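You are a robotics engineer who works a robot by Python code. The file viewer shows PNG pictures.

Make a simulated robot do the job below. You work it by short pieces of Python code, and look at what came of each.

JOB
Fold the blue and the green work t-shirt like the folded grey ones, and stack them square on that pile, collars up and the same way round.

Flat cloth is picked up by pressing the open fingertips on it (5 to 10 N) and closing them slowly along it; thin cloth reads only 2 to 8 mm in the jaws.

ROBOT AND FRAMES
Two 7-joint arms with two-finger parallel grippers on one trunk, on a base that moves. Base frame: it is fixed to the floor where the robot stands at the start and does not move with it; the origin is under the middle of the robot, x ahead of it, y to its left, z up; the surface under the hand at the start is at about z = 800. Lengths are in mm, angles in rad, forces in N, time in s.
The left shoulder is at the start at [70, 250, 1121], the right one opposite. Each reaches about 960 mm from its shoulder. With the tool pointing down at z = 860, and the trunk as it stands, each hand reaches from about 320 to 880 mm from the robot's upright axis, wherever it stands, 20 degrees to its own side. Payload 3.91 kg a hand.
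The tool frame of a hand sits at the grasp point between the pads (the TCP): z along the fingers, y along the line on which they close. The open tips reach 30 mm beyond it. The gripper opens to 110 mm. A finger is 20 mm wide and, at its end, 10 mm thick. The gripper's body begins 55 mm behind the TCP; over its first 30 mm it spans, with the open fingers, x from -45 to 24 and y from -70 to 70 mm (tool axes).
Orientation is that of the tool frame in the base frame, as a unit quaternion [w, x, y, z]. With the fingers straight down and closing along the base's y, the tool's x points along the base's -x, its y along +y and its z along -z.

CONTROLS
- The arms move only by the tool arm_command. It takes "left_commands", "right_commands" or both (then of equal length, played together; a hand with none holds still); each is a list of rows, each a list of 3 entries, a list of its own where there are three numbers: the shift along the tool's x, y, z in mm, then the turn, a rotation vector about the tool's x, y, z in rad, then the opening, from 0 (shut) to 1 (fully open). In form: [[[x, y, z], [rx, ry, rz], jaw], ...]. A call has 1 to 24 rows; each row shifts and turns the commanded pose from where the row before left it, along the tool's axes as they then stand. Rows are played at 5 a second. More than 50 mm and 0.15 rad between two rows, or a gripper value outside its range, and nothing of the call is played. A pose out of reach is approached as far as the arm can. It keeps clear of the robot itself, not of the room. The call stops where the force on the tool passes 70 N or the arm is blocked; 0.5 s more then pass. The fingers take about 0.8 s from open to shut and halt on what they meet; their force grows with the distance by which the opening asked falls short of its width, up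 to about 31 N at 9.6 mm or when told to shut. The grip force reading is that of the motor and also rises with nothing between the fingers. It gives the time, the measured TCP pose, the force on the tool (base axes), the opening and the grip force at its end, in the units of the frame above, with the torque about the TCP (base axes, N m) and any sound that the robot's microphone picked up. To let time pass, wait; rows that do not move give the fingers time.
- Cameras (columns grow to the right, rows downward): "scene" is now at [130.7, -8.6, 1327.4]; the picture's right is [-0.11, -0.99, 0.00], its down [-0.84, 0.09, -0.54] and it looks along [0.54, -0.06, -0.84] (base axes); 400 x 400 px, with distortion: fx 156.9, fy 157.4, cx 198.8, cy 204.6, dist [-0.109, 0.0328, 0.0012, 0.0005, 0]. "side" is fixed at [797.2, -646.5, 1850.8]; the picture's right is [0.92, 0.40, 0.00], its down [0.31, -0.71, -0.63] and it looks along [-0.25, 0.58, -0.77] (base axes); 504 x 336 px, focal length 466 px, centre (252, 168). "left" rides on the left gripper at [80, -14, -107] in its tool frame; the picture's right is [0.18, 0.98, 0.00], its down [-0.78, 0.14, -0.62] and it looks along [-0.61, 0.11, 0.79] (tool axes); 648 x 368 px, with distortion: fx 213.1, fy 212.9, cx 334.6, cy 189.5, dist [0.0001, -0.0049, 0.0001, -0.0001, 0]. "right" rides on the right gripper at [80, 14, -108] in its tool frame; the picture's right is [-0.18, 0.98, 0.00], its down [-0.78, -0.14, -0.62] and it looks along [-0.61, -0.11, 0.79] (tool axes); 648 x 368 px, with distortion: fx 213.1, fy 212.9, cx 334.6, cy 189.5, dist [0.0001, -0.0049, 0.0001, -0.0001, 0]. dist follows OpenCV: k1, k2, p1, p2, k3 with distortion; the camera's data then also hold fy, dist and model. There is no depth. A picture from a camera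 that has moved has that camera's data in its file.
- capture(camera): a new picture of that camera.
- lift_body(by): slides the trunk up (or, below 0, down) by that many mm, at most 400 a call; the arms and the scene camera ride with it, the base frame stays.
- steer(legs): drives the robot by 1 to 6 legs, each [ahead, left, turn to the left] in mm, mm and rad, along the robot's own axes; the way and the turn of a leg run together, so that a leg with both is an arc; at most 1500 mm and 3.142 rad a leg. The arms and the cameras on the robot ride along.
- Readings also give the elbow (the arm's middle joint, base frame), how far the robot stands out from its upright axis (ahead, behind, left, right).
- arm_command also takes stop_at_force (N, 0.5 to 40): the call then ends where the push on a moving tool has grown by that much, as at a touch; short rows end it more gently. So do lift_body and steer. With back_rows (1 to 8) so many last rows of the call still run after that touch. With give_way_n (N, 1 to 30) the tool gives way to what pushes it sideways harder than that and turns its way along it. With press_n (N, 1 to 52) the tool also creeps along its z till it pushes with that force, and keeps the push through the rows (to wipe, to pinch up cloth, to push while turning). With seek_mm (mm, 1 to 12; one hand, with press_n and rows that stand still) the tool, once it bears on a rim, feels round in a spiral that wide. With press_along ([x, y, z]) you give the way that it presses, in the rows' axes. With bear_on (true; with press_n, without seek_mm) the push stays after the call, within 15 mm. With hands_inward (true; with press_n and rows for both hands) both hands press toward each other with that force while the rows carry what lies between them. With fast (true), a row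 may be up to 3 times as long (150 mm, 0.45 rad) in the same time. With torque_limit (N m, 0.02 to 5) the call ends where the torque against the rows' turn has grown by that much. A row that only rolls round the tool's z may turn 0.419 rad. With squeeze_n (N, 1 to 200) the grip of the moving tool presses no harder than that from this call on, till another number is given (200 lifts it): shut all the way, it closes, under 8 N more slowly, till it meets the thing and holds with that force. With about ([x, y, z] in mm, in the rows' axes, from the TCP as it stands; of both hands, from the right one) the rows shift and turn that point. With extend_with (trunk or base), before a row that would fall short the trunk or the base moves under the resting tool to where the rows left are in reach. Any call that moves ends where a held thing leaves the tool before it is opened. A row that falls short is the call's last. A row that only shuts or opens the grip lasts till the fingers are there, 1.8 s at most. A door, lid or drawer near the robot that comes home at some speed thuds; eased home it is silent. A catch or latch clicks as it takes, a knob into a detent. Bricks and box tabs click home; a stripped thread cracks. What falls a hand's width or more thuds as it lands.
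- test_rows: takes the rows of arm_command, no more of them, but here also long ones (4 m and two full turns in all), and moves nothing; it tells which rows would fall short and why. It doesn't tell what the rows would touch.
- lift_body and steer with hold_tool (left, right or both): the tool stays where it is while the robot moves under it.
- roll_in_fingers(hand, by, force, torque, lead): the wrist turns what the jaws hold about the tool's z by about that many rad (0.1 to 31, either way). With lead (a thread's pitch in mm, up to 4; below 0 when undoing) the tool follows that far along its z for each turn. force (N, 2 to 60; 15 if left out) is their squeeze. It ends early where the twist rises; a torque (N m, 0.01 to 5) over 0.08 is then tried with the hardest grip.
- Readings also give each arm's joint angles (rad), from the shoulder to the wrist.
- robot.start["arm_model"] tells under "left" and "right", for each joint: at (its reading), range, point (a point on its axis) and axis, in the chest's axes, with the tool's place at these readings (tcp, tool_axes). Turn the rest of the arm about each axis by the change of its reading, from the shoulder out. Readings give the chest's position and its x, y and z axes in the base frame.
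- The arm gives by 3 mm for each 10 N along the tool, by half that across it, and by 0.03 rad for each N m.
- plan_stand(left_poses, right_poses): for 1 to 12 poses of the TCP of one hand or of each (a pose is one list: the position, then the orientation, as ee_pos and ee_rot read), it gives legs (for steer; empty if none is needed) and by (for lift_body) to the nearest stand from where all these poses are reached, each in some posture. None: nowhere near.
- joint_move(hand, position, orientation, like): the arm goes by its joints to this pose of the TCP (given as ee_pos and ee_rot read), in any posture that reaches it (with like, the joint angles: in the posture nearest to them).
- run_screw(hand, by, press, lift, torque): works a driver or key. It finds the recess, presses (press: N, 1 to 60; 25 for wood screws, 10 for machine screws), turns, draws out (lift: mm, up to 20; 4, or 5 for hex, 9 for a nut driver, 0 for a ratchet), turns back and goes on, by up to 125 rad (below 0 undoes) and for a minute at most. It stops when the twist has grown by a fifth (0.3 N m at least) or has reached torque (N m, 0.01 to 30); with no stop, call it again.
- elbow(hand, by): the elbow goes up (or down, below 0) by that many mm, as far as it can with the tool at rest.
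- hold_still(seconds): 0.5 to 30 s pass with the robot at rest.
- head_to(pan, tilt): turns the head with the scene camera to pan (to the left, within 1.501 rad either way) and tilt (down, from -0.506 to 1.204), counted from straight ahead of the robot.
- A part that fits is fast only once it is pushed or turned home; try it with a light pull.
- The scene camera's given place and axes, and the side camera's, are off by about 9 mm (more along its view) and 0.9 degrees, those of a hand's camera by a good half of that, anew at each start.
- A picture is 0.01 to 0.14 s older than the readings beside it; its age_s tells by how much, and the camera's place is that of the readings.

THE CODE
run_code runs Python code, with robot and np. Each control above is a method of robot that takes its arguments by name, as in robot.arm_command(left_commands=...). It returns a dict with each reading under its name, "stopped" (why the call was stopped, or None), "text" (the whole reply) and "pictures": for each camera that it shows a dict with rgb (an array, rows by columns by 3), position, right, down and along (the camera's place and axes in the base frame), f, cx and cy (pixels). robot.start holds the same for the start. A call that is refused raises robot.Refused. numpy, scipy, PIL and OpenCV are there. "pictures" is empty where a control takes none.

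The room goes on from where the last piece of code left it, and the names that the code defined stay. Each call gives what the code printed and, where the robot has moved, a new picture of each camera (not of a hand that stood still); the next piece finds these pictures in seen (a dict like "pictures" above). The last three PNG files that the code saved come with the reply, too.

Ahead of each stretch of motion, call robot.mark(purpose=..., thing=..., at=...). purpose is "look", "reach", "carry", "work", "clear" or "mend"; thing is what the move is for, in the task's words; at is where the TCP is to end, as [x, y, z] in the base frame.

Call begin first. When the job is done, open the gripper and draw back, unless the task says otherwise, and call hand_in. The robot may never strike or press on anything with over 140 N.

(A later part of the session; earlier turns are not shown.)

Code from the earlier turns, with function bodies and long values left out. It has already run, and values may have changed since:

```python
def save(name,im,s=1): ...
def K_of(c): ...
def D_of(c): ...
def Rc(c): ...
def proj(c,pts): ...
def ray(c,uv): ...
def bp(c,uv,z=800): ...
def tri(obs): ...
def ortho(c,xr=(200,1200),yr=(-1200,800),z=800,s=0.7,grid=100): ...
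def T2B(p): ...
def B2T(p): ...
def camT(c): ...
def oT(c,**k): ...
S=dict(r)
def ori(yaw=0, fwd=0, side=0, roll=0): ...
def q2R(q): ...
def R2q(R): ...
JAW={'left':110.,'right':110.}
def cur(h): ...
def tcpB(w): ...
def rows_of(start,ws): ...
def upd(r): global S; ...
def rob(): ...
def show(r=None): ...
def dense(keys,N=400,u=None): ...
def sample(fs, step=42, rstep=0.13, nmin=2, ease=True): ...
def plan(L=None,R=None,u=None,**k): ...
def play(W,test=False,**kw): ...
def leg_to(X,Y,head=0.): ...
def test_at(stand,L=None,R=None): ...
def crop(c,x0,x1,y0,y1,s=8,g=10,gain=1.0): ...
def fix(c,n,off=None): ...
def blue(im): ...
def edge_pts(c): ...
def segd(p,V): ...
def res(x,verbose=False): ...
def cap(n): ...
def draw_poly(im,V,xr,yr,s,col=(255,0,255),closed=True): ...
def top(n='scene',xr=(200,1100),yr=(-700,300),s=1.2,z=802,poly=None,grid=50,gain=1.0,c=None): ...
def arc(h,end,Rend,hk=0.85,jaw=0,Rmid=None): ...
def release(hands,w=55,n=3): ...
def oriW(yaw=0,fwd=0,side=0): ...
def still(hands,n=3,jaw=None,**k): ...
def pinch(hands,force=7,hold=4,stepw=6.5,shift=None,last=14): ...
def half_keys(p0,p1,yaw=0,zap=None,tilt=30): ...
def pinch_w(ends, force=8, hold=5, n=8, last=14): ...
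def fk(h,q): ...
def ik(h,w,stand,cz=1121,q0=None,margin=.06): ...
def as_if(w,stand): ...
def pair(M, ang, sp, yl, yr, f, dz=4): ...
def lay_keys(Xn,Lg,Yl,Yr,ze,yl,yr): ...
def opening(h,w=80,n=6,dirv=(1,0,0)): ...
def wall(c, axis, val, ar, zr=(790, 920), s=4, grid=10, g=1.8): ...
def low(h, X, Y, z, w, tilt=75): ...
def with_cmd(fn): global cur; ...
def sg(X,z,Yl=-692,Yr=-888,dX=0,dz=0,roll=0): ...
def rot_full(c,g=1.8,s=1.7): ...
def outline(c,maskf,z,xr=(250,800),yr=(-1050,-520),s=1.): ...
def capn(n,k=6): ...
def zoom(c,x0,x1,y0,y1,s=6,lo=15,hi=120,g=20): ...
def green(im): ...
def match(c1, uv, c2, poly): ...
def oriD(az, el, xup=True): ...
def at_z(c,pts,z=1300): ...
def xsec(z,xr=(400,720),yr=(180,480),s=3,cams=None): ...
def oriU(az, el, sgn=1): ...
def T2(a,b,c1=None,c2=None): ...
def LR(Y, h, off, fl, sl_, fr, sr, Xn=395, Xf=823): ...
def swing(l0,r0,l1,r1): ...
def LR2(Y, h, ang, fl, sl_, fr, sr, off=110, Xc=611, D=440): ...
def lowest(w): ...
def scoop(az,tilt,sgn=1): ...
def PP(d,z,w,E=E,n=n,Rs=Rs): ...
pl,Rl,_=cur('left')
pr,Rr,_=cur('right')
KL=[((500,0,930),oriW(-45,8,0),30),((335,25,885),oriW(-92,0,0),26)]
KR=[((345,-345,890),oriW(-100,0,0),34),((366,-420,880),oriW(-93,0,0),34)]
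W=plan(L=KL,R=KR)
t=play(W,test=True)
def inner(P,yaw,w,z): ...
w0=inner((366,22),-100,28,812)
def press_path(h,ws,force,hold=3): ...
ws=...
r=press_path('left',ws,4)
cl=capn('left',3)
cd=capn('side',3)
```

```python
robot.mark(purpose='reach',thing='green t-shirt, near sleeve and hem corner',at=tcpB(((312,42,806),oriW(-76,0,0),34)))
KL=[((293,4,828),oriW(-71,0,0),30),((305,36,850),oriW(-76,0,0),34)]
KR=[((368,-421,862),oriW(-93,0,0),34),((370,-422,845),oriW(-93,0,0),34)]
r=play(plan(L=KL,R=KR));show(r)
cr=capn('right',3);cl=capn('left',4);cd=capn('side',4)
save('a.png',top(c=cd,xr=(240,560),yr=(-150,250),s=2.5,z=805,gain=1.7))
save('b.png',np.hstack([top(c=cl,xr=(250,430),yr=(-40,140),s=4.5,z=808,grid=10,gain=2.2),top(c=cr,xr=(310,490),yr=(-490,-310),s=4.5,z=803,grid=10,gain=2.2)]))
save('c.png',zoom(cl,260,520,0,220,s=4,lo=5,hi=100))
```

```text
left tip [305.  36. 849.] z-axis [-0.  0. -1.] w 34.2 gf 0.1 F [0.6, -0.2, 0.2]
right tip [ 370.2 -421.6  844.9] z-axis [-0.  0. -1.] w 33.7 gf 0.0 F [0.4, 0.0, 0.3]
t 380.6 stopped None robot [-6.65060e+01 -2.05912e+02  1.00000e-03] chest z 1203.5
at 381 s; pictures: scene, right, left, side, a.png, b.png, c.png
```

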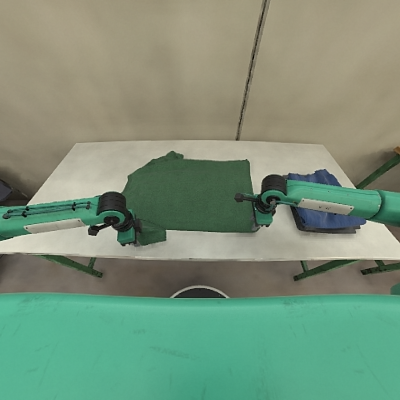

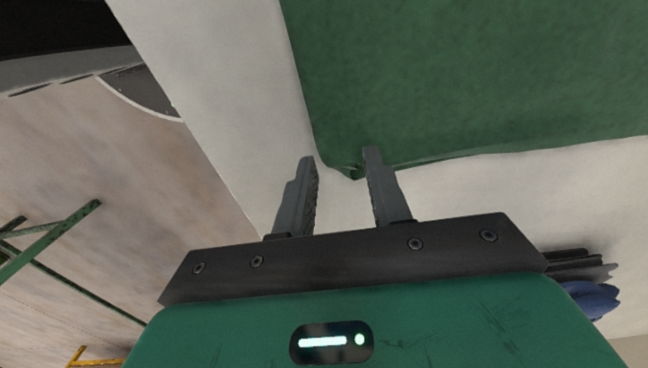

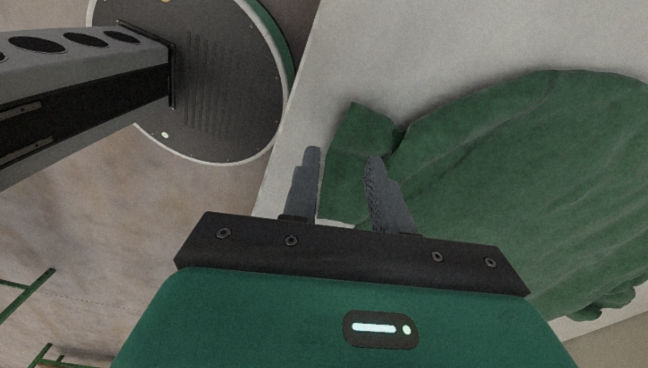

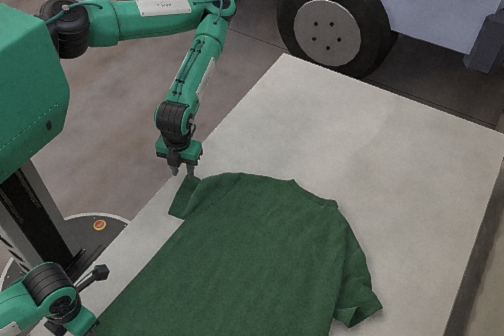

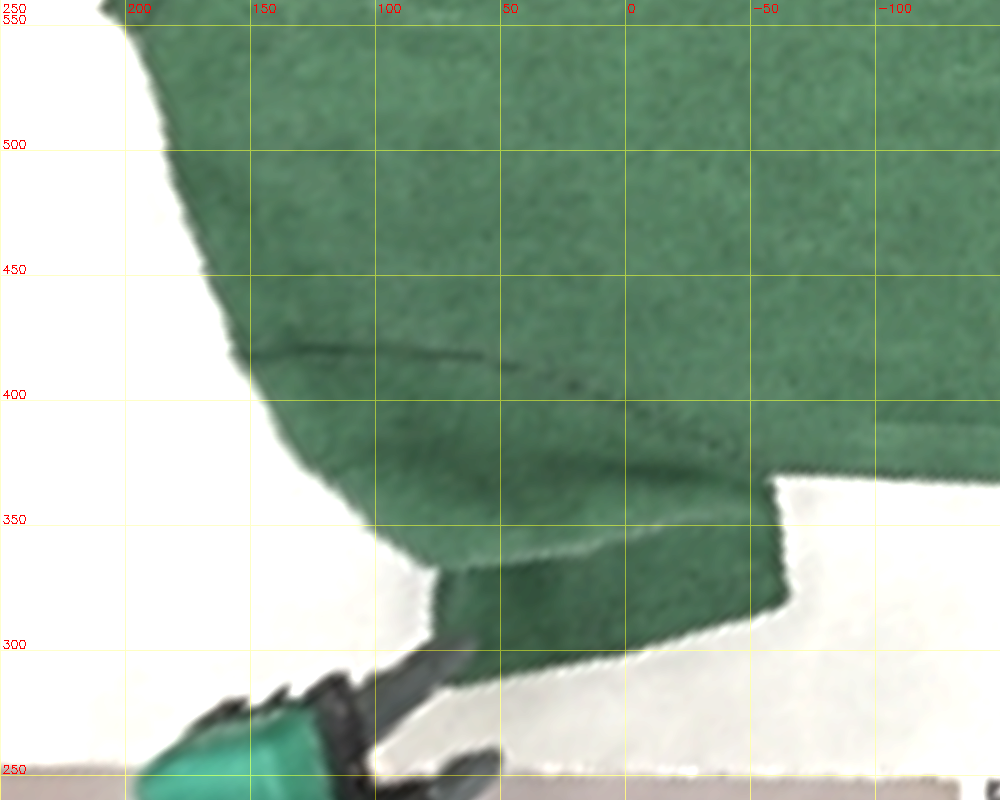

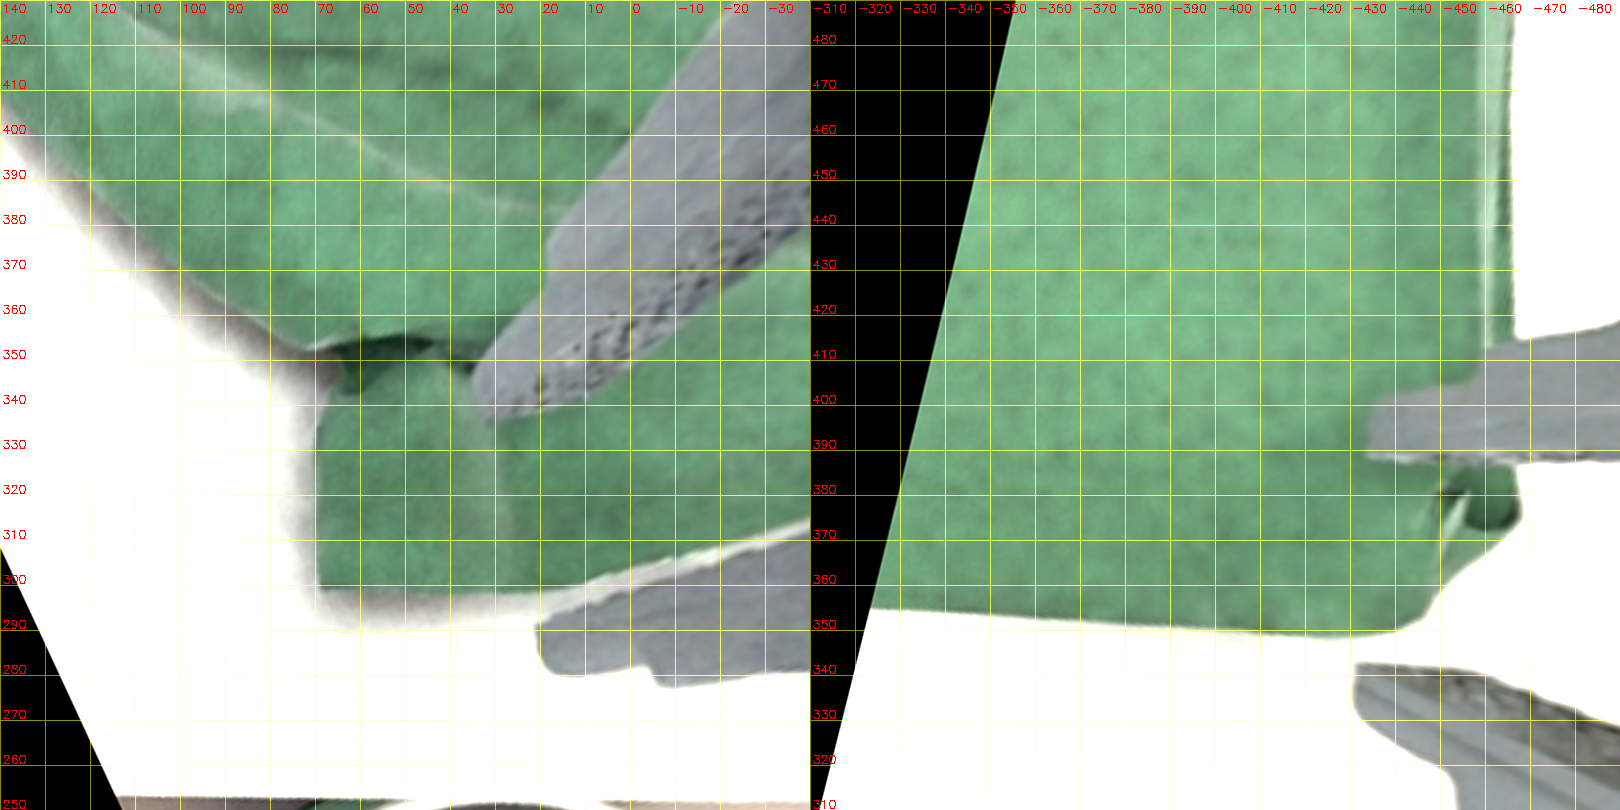

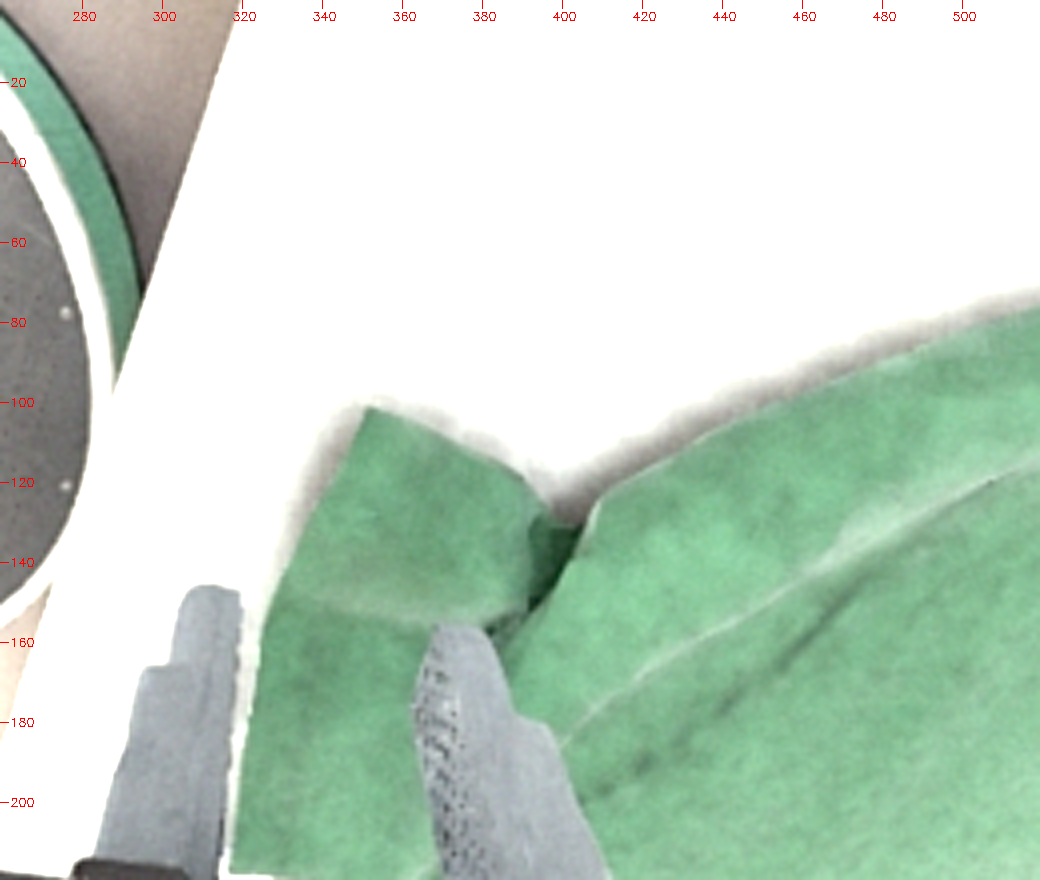

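```python
KL=[((318,26,811),oriW(-78,0,0),32)];KR=[((371,-424,807),oriW(-93,0,0),34)]
r=play(plan(L=KL,R=KR))
r=pinch(['left','right'],force=7,hold=3,shift={'left':(11.5,2.4,0),'right':(13,-.7,0)});show(r)
if min(S['left_grasp_force'],S['right_grasp_force'])<15:
    hs=[h for h in('left','right') if S[h+'_grasp_force']<15];Z=[[0,0,0],[0,0,0]]
    r=upd(robot.arm_command(**{h+'_commands':[Z+[.08],Z+[0.],Z+[0.]] for h in hs}));show(r)
cr=capn('right',2);cl=capn('left',2)
save('b.png',np.hstack([zoom(cl,250,430,50,220,s=4,lo=5,hi=100,g=10),zoom(cr,250,430,50,220,s=4,lo=5,hi=100,g=10)]))
```

```text
left tip [329.9  28.5 805.1] z-axis [ 0. -0. -1.] w 3.2 gf 30.6 F [0.1, -0.4, 7.0]
right tip [ 384.4 -424.9  800.8] z-axis [ 0.  0. -1.] w 2.2 gf 30.4 F [0.2, -0.4, 7.2]
t 384.3 stopped None robot [-6.65060e+01 -2.05912e+02  1.00000e-03] chest z 1203.5
at 384 s; pictures: scene, right, left, side, b.png
```

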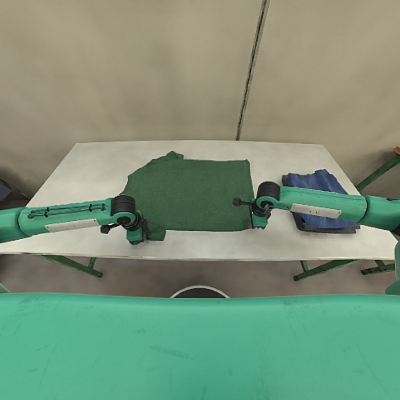

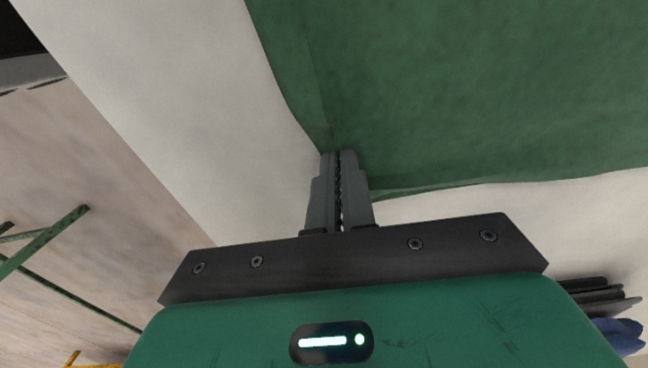

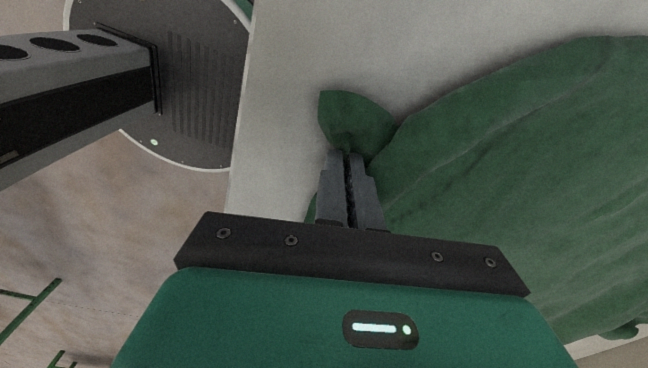

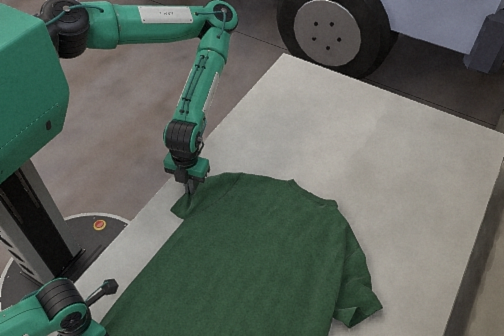

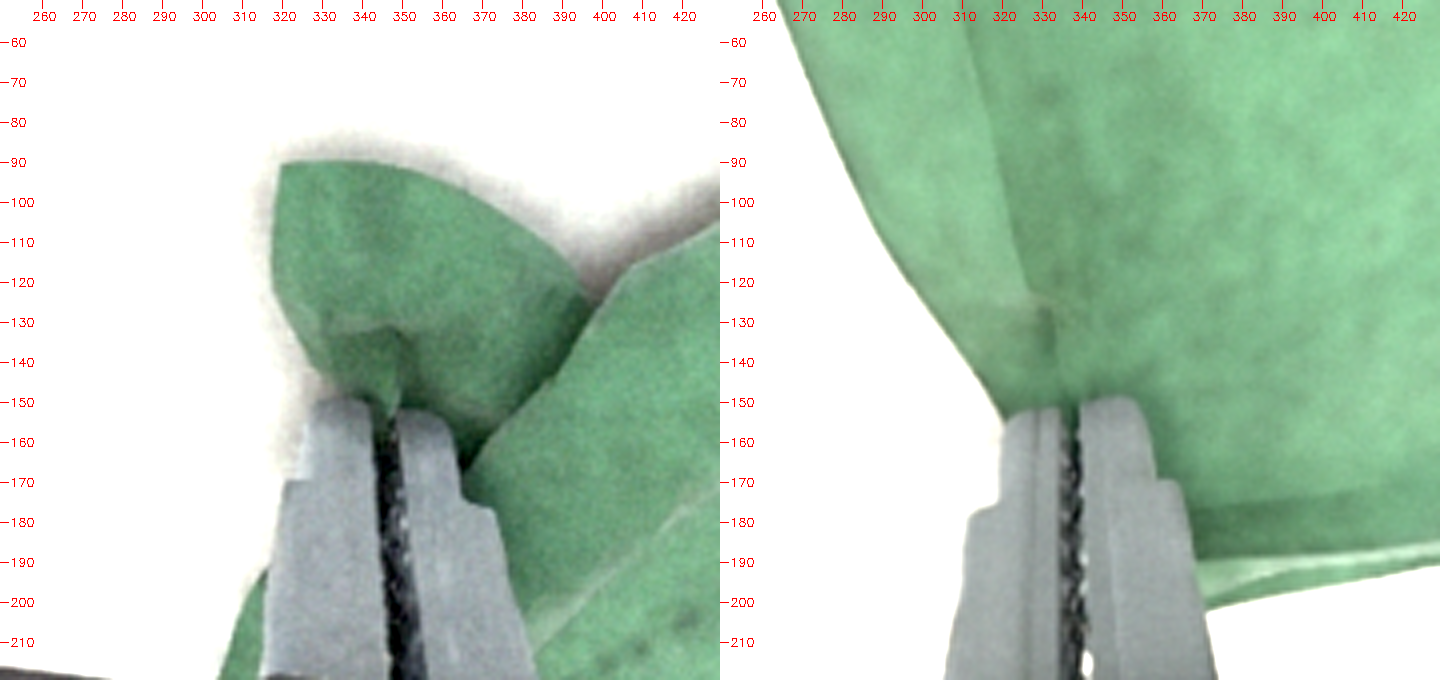

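```python
KL=[((326,31,848),oriW(-79,6,0),0),((385,32,918),oriW(-84,8,0),0),((470,31,958),oriW(-92,0,0),0)]
KR=[((389,-425,822),oriW(-93,5,0),0),((416,-426,850),oriW(-93,6,0),0),((454,-428,868),oriW(-93,0,0),0)]
W=plan(L=KL,R=KR);t=play(W,test=True)
robot.mark(purpose='work',thing='green t-shirt, near side fold',at=tcpB(((655,20,835),oriW(-106,-26,0),0)))
if 'short' not in t['text']:
    r=play(W);show(r)
    cs=capn('scene',3);cd=capn('side',3);cl=capn('left',2)
    save('a.png',np.hstack([top(c=c,xr=(240,980),yr=(-560,300),s=1.0,z=805,gain=1.7) for c in(cs,cd)]))
    save('b.png',zoom(cd,100,330,110,336,s=4,lo=10,hi=130))
```

```text
7 rows: every row is in reach
left tip [470.4  31.5 955.1] z-axis [-0.01 -0.   -1.  ] w 3.1 gf 31.5 F [0.3, -0.8, -0.2]
right tip [ 455.  -428.1  864.8] z-axis [-0.  0. -1.] w 2.2 gf 31.0 F [0.5, 0.2, 0.0]
t 386.9 stopped None robot [-6.65060e+01 -2.05912e+02  1.00000e-03] chest z 1204.1
at 387 s; pictures: scene, right, left, side, a.png, b.png
```

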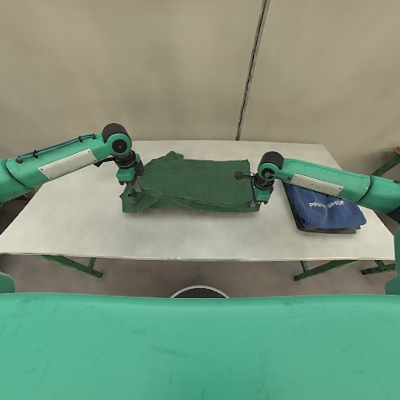

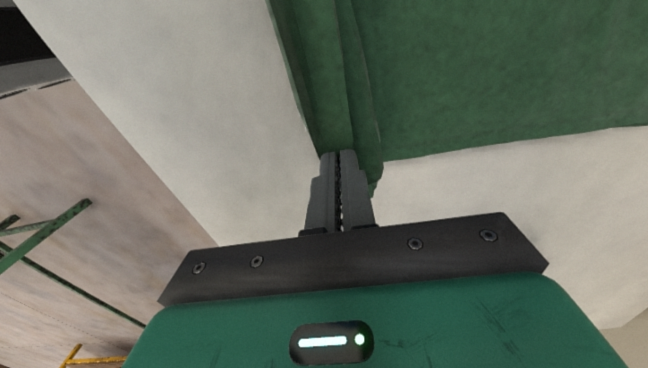

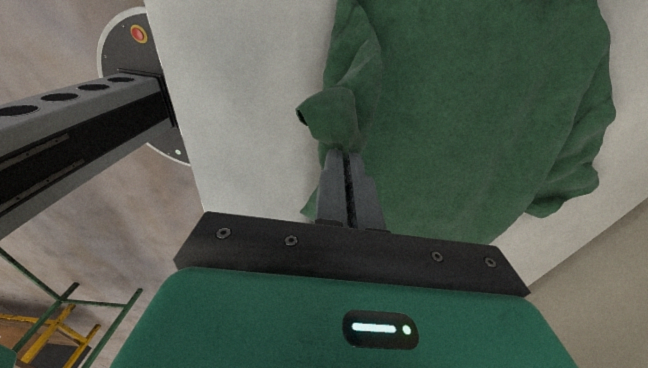

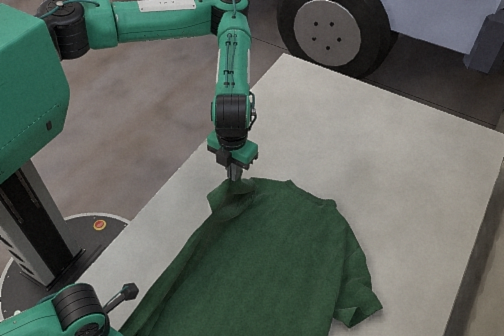

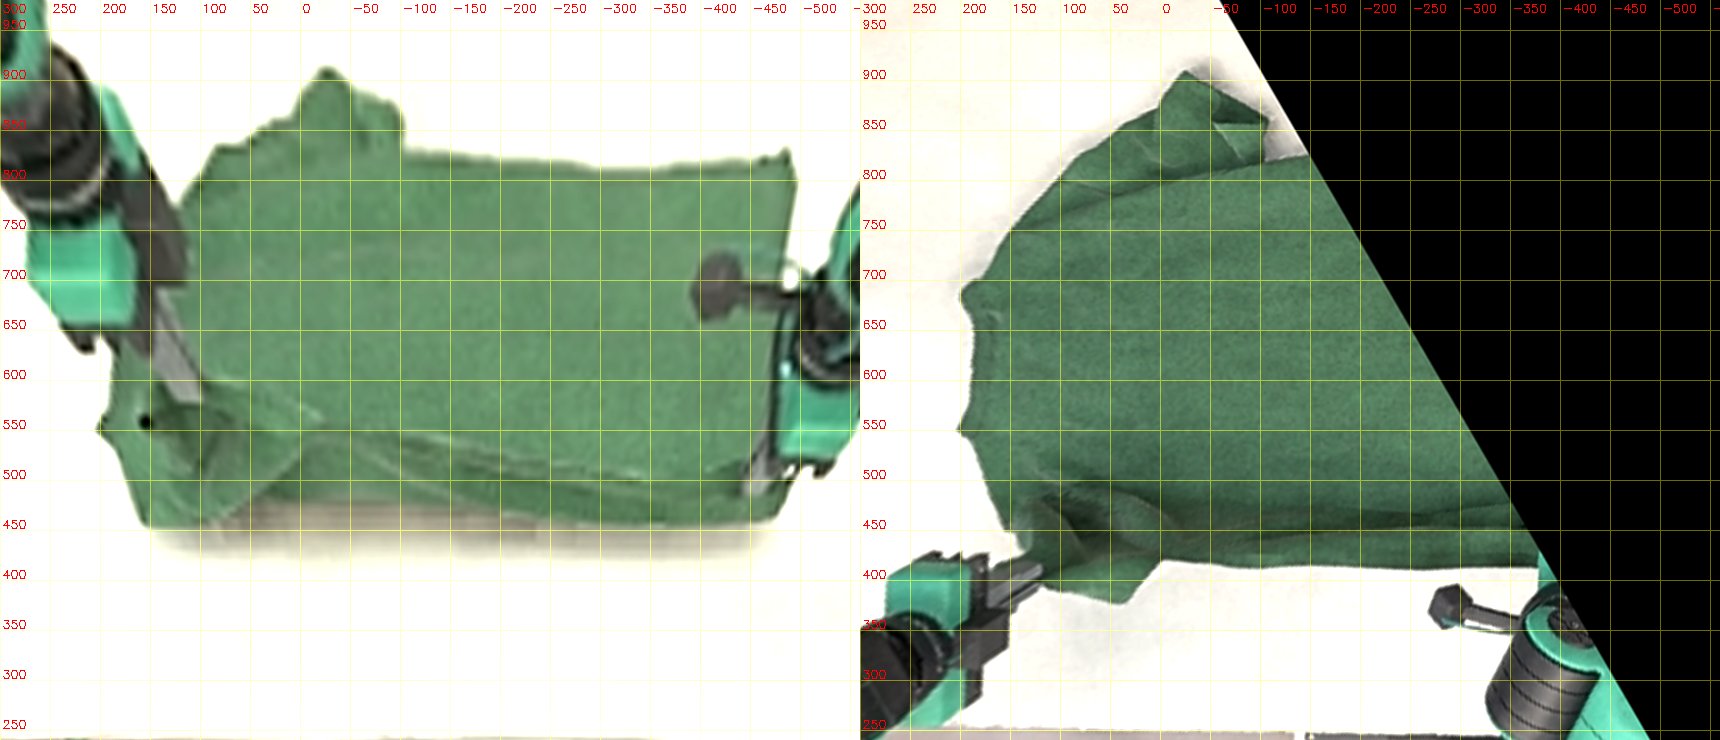

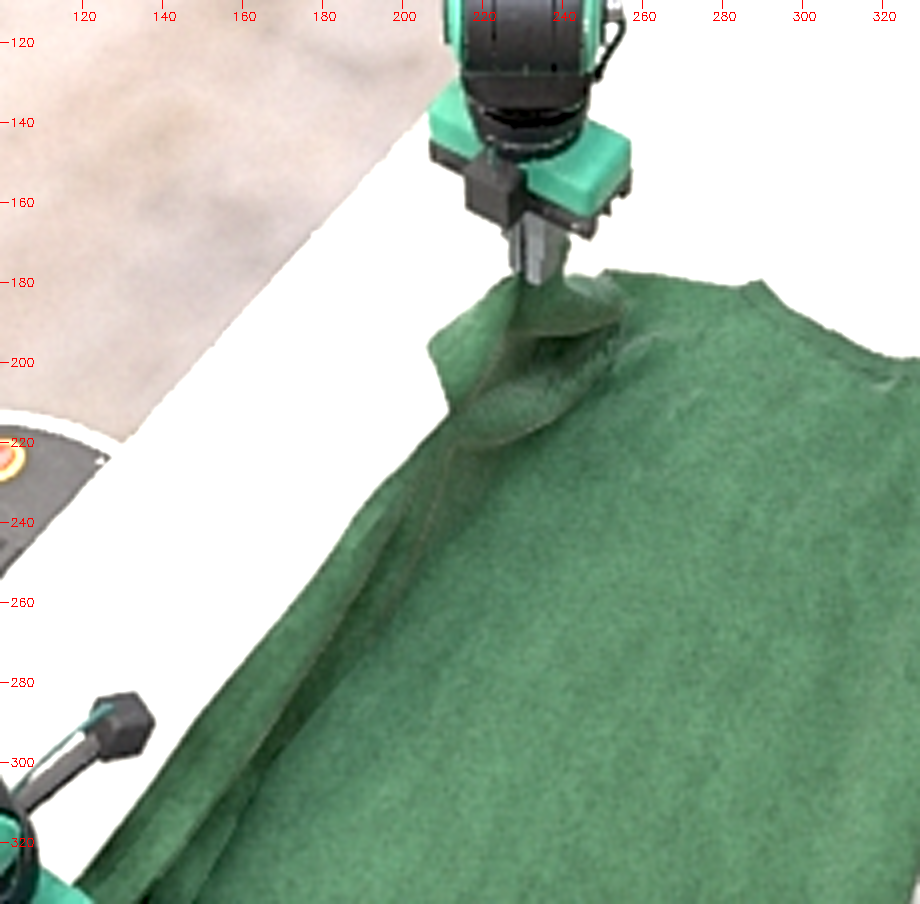

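```python
KL=[((548,26,912),oriW(-100,-14,0),0),((614,22,848),oriW(-106,-26,0),0)]
KR=[((488,-430,848),oriW(-93,-14,0),0),((514,-431,822),oriW(-93,-26,0),0)]
W=plan(L=KL,R=KR);t=play(W,test=True)
if 'short' not in t['text']:
    r=play(W);show(r)
    cs=capn('scene',4);cd=capn('side',3);cl=capn('left',2);cr=capn('right',2)
    save('a.png',np.hstack([top(c=c,xr=(380,940),yr=(-520,240),s=1.2,z=808,gain=1.7) for c in(cs,cd)]))
    save('b.png',np.hstack([zoom(cl,130,480,0,230,s=2.5,lo=5,hi=100),zoom(cr,130,480,0,230,s=2.5,lo=5,hi=100)]))
```

```text
6 rows: every row is in reach
left tip [614.   22.5 848.4] z-axis [-0.43  0.   -0.9 ] w 3.1 gf 31.0 F [0.9, -0.4, -0.4]
right tip [ 513.6 -431.1  822. ] z-axis [-0.44 -0.01 -0.9 ] w 2.0 gf 31.3 F [0.0, 0.2, 0.3]
t 388.7 stopped None robot [-6.66050e+01 -2.05924e+02  1.00000e-03] chest z 1204.0
at 389 s; pictures: scene, right, left, side, a.png, b.png
```

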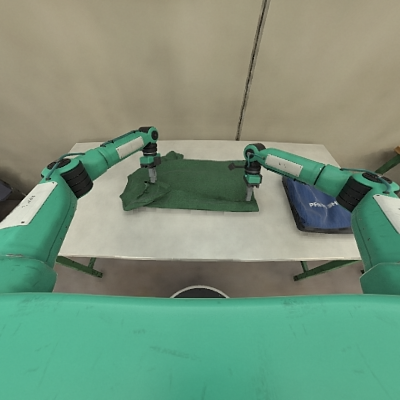

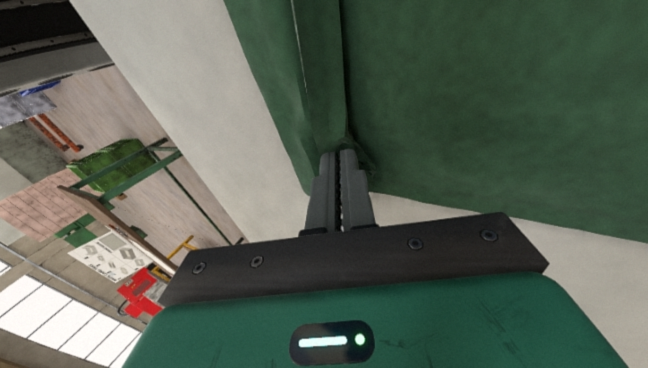

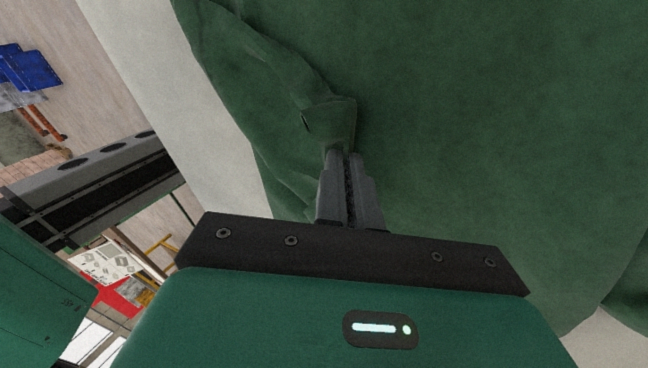

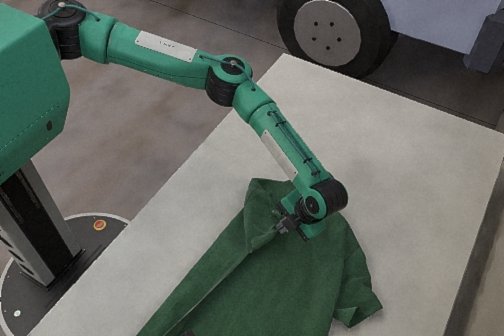

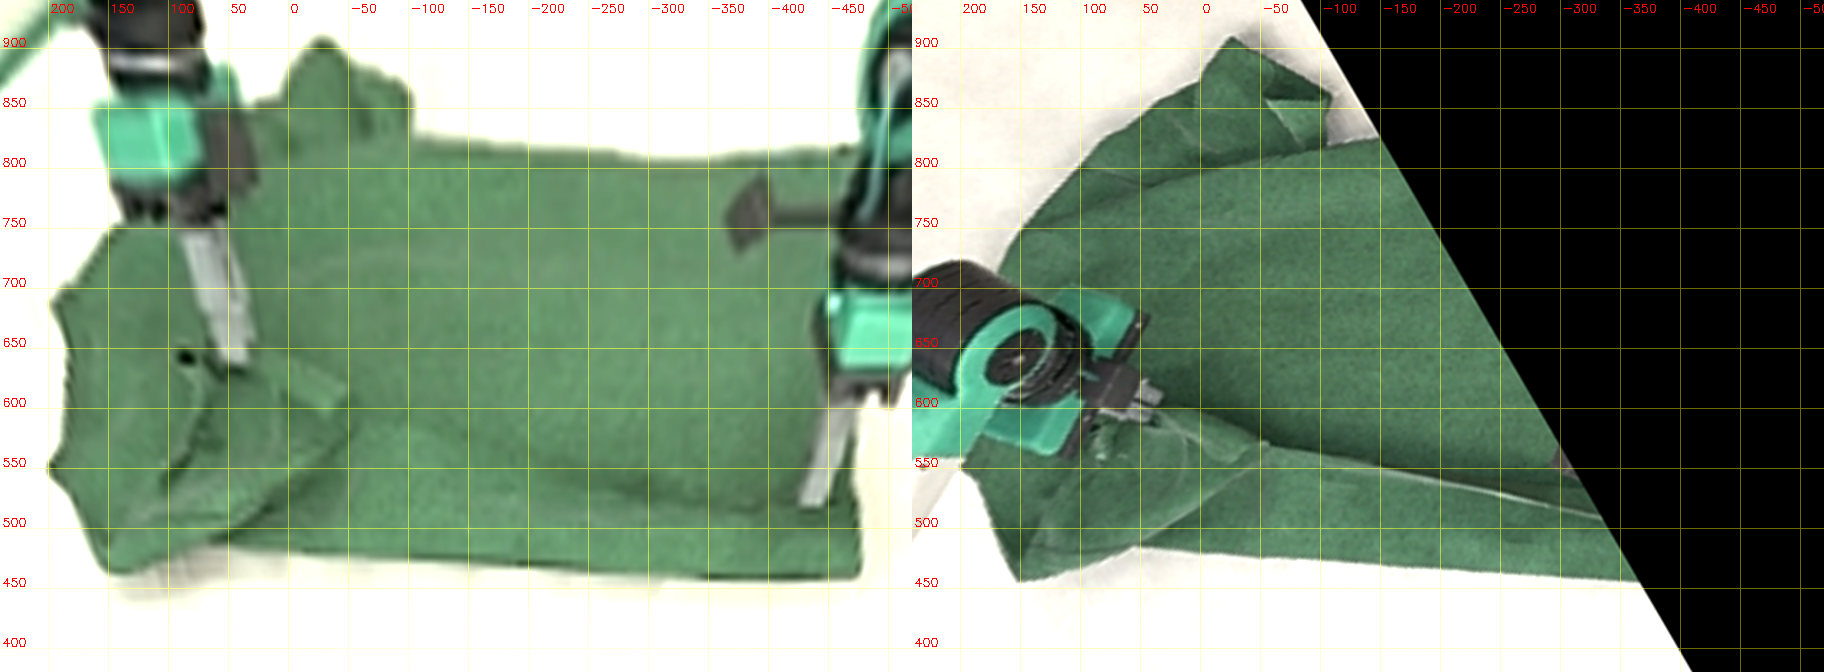

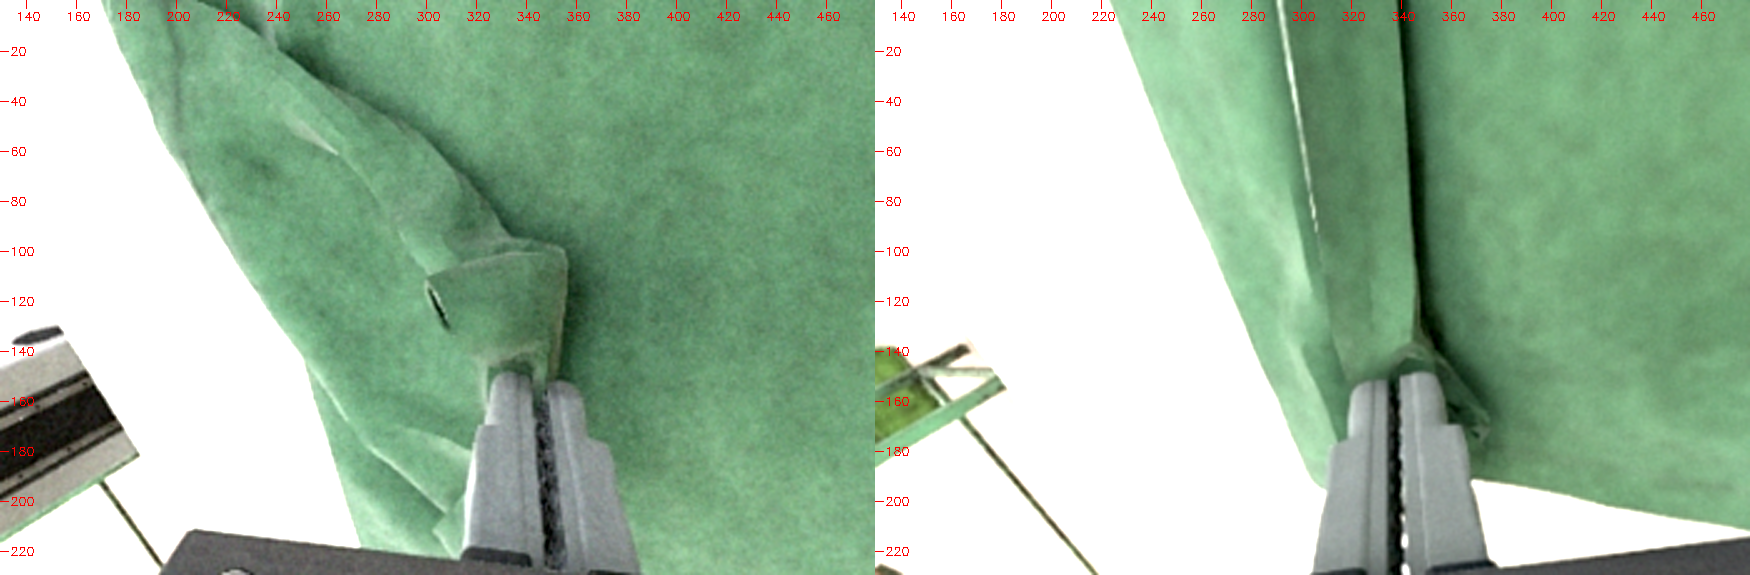

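```python
KL=[((634,0,834),oriW(-112,-27,-4),0)];KR=[((518,-431,817),oriW(-93,-28,0),0)]
r=play(plan(L=KL,R=KR));show(r)
cs=capn('scene',4);cd=capn('side',3);cl=capn('left',2)
save('a.png',np.hstack([top(c=c,xr=(400,760),yr=(-200,240),s=2,z=810,gain=1.7) for c in(cs,cd)]))
save('b.png',zoom(cl,130,480,0,230,s=3.5,lo=5,hi=100))
```

```text
left tip [634.    1.2 834.3] z-axis [-0.45 -0.07 -0.89] w 3.1 gf 31.0 F [1.0, -0.3, -0.1]
right tip [ 518.2 -430.5  817.6] z-axis [-0.47  0.01 -0.88] w 2.0 gf 30.8 F [0.5, 0.1, 0.2]
t 390.7 stopped None robot [-6.65060e+01 -2.05912e+02  1.00000e-03] chest z 1204.0
at 391 s; pictures: scene, right, left, side, a.png, b.png
```

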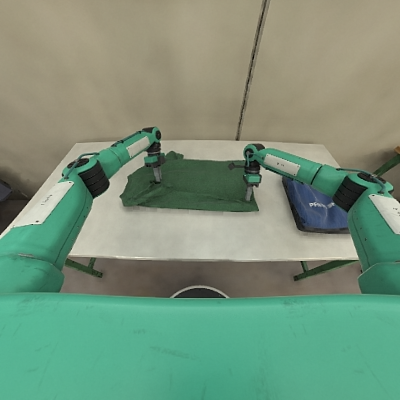

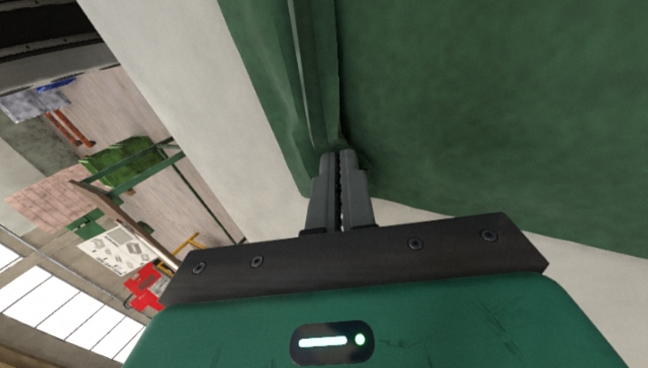

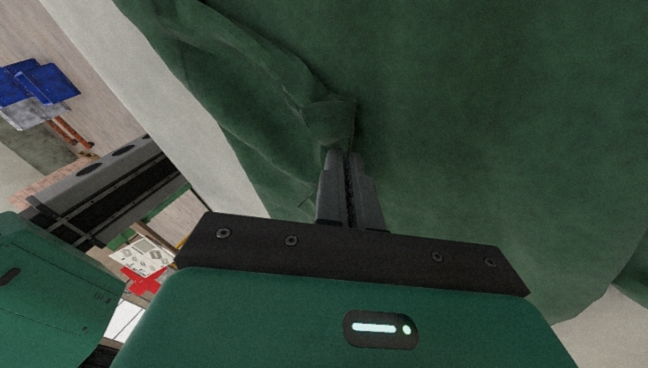

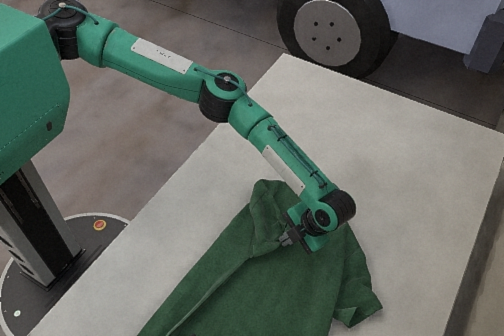

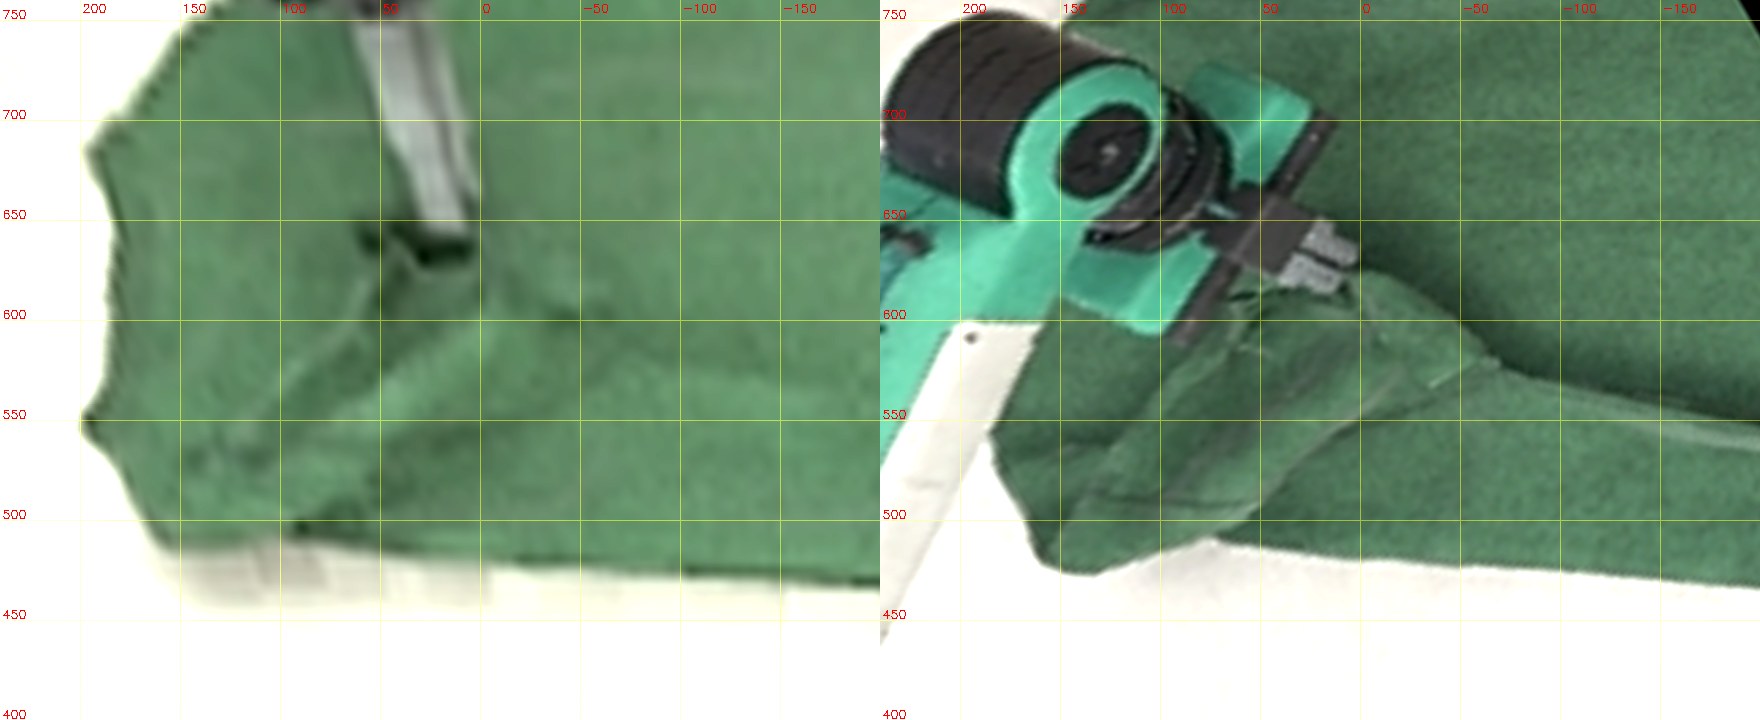

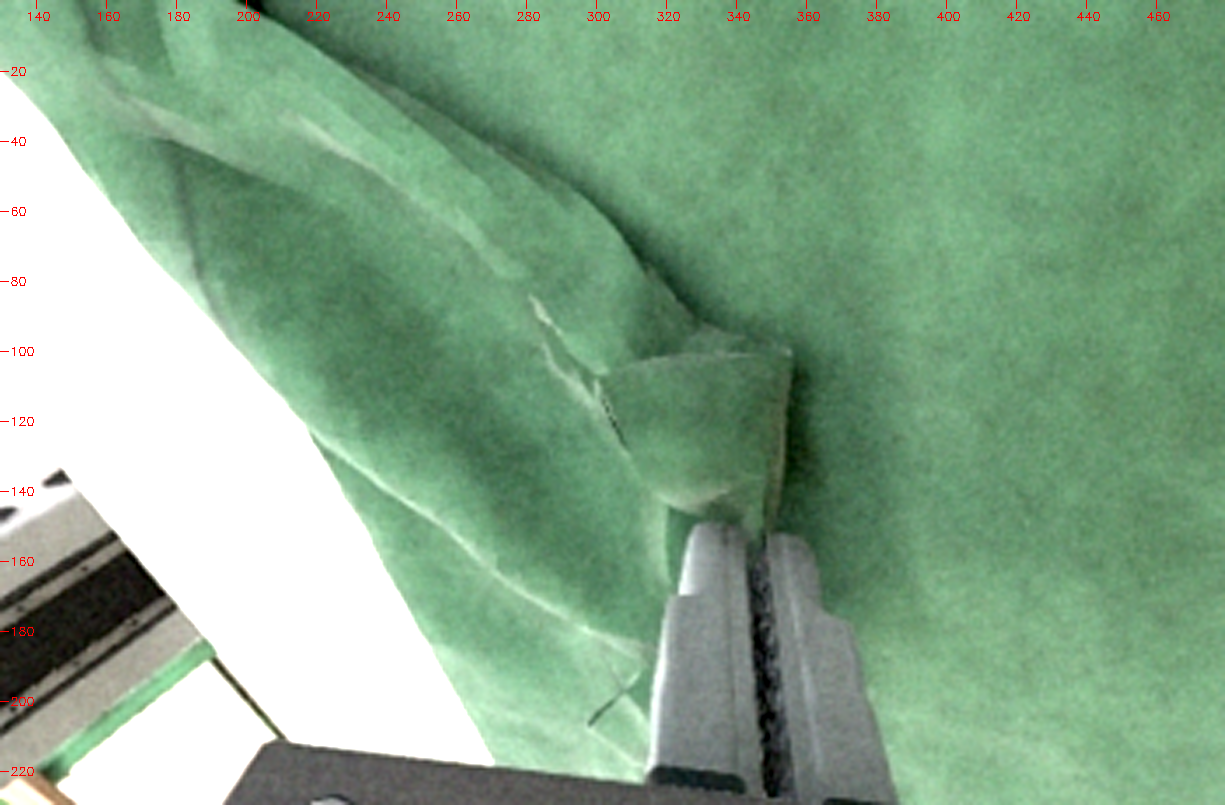

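```python
pl,Rl,_=cur('left');pr,Rr,_=cur('right')
robot.mark(purpose='clear',thing='green t-shirt, near side fold',at=tcpB(((690,-10,890),oriW(-110,-10,0),32)))
dl=np.array([.94,-.2,0]);dr=np.array([1,-.03,0])
W={'left':[(pl+dl*a+[0,0,b],Rl,j) for a,b,j in((1,-4,10),(8,-6,22),(20,-6,30),(36,-6,30),(52,-2,30))],
   'right':[(pr+dr*a+[0,0,b],Rr,j) for a,b,j in((1,-1,10),(8,0,22),(20,1,30),(36,1,30),(52,4,30))]}
r=play(W)
KL=[((700,-14,868),oriW(-110,-14,0),32),((690,-20,905),oriW(-110,4,0),32)]
KR=[((590,-434,858),oriW(-93,-14,0),32),((612,-452,885),oriW(-90,4,0),34)]
r=play(plan(L=KL,R=KR));show(r)
cd=capn('side',3);cs=capn('scene',3)
save('a.png',np.hstack([top(c=c,xr=(380,940),yr=(-520,240),s=1.2,z=808,gain=1.7) for c in(cs,cd)]))
```

```text
left tip [686.5 -18.9 905.8] z-axis [ 0.07 -0.   -1.  ] w 30.3 gf 0.0 F [0.9, -0.4, -0.4]
right tip [ 612.3 -451.7  885.2] z-axis [ 0.07 -0.   -1.  ] w 33.0 gf 0.0 F [0.5, 0.1, 0.1]
t 394.0 stopped None robot [-6.66050e+01 -2.05924e+02  1.00000e-03] chest z 1205.1
at 394 s; pictures: scene, right, left, side, a.png
```

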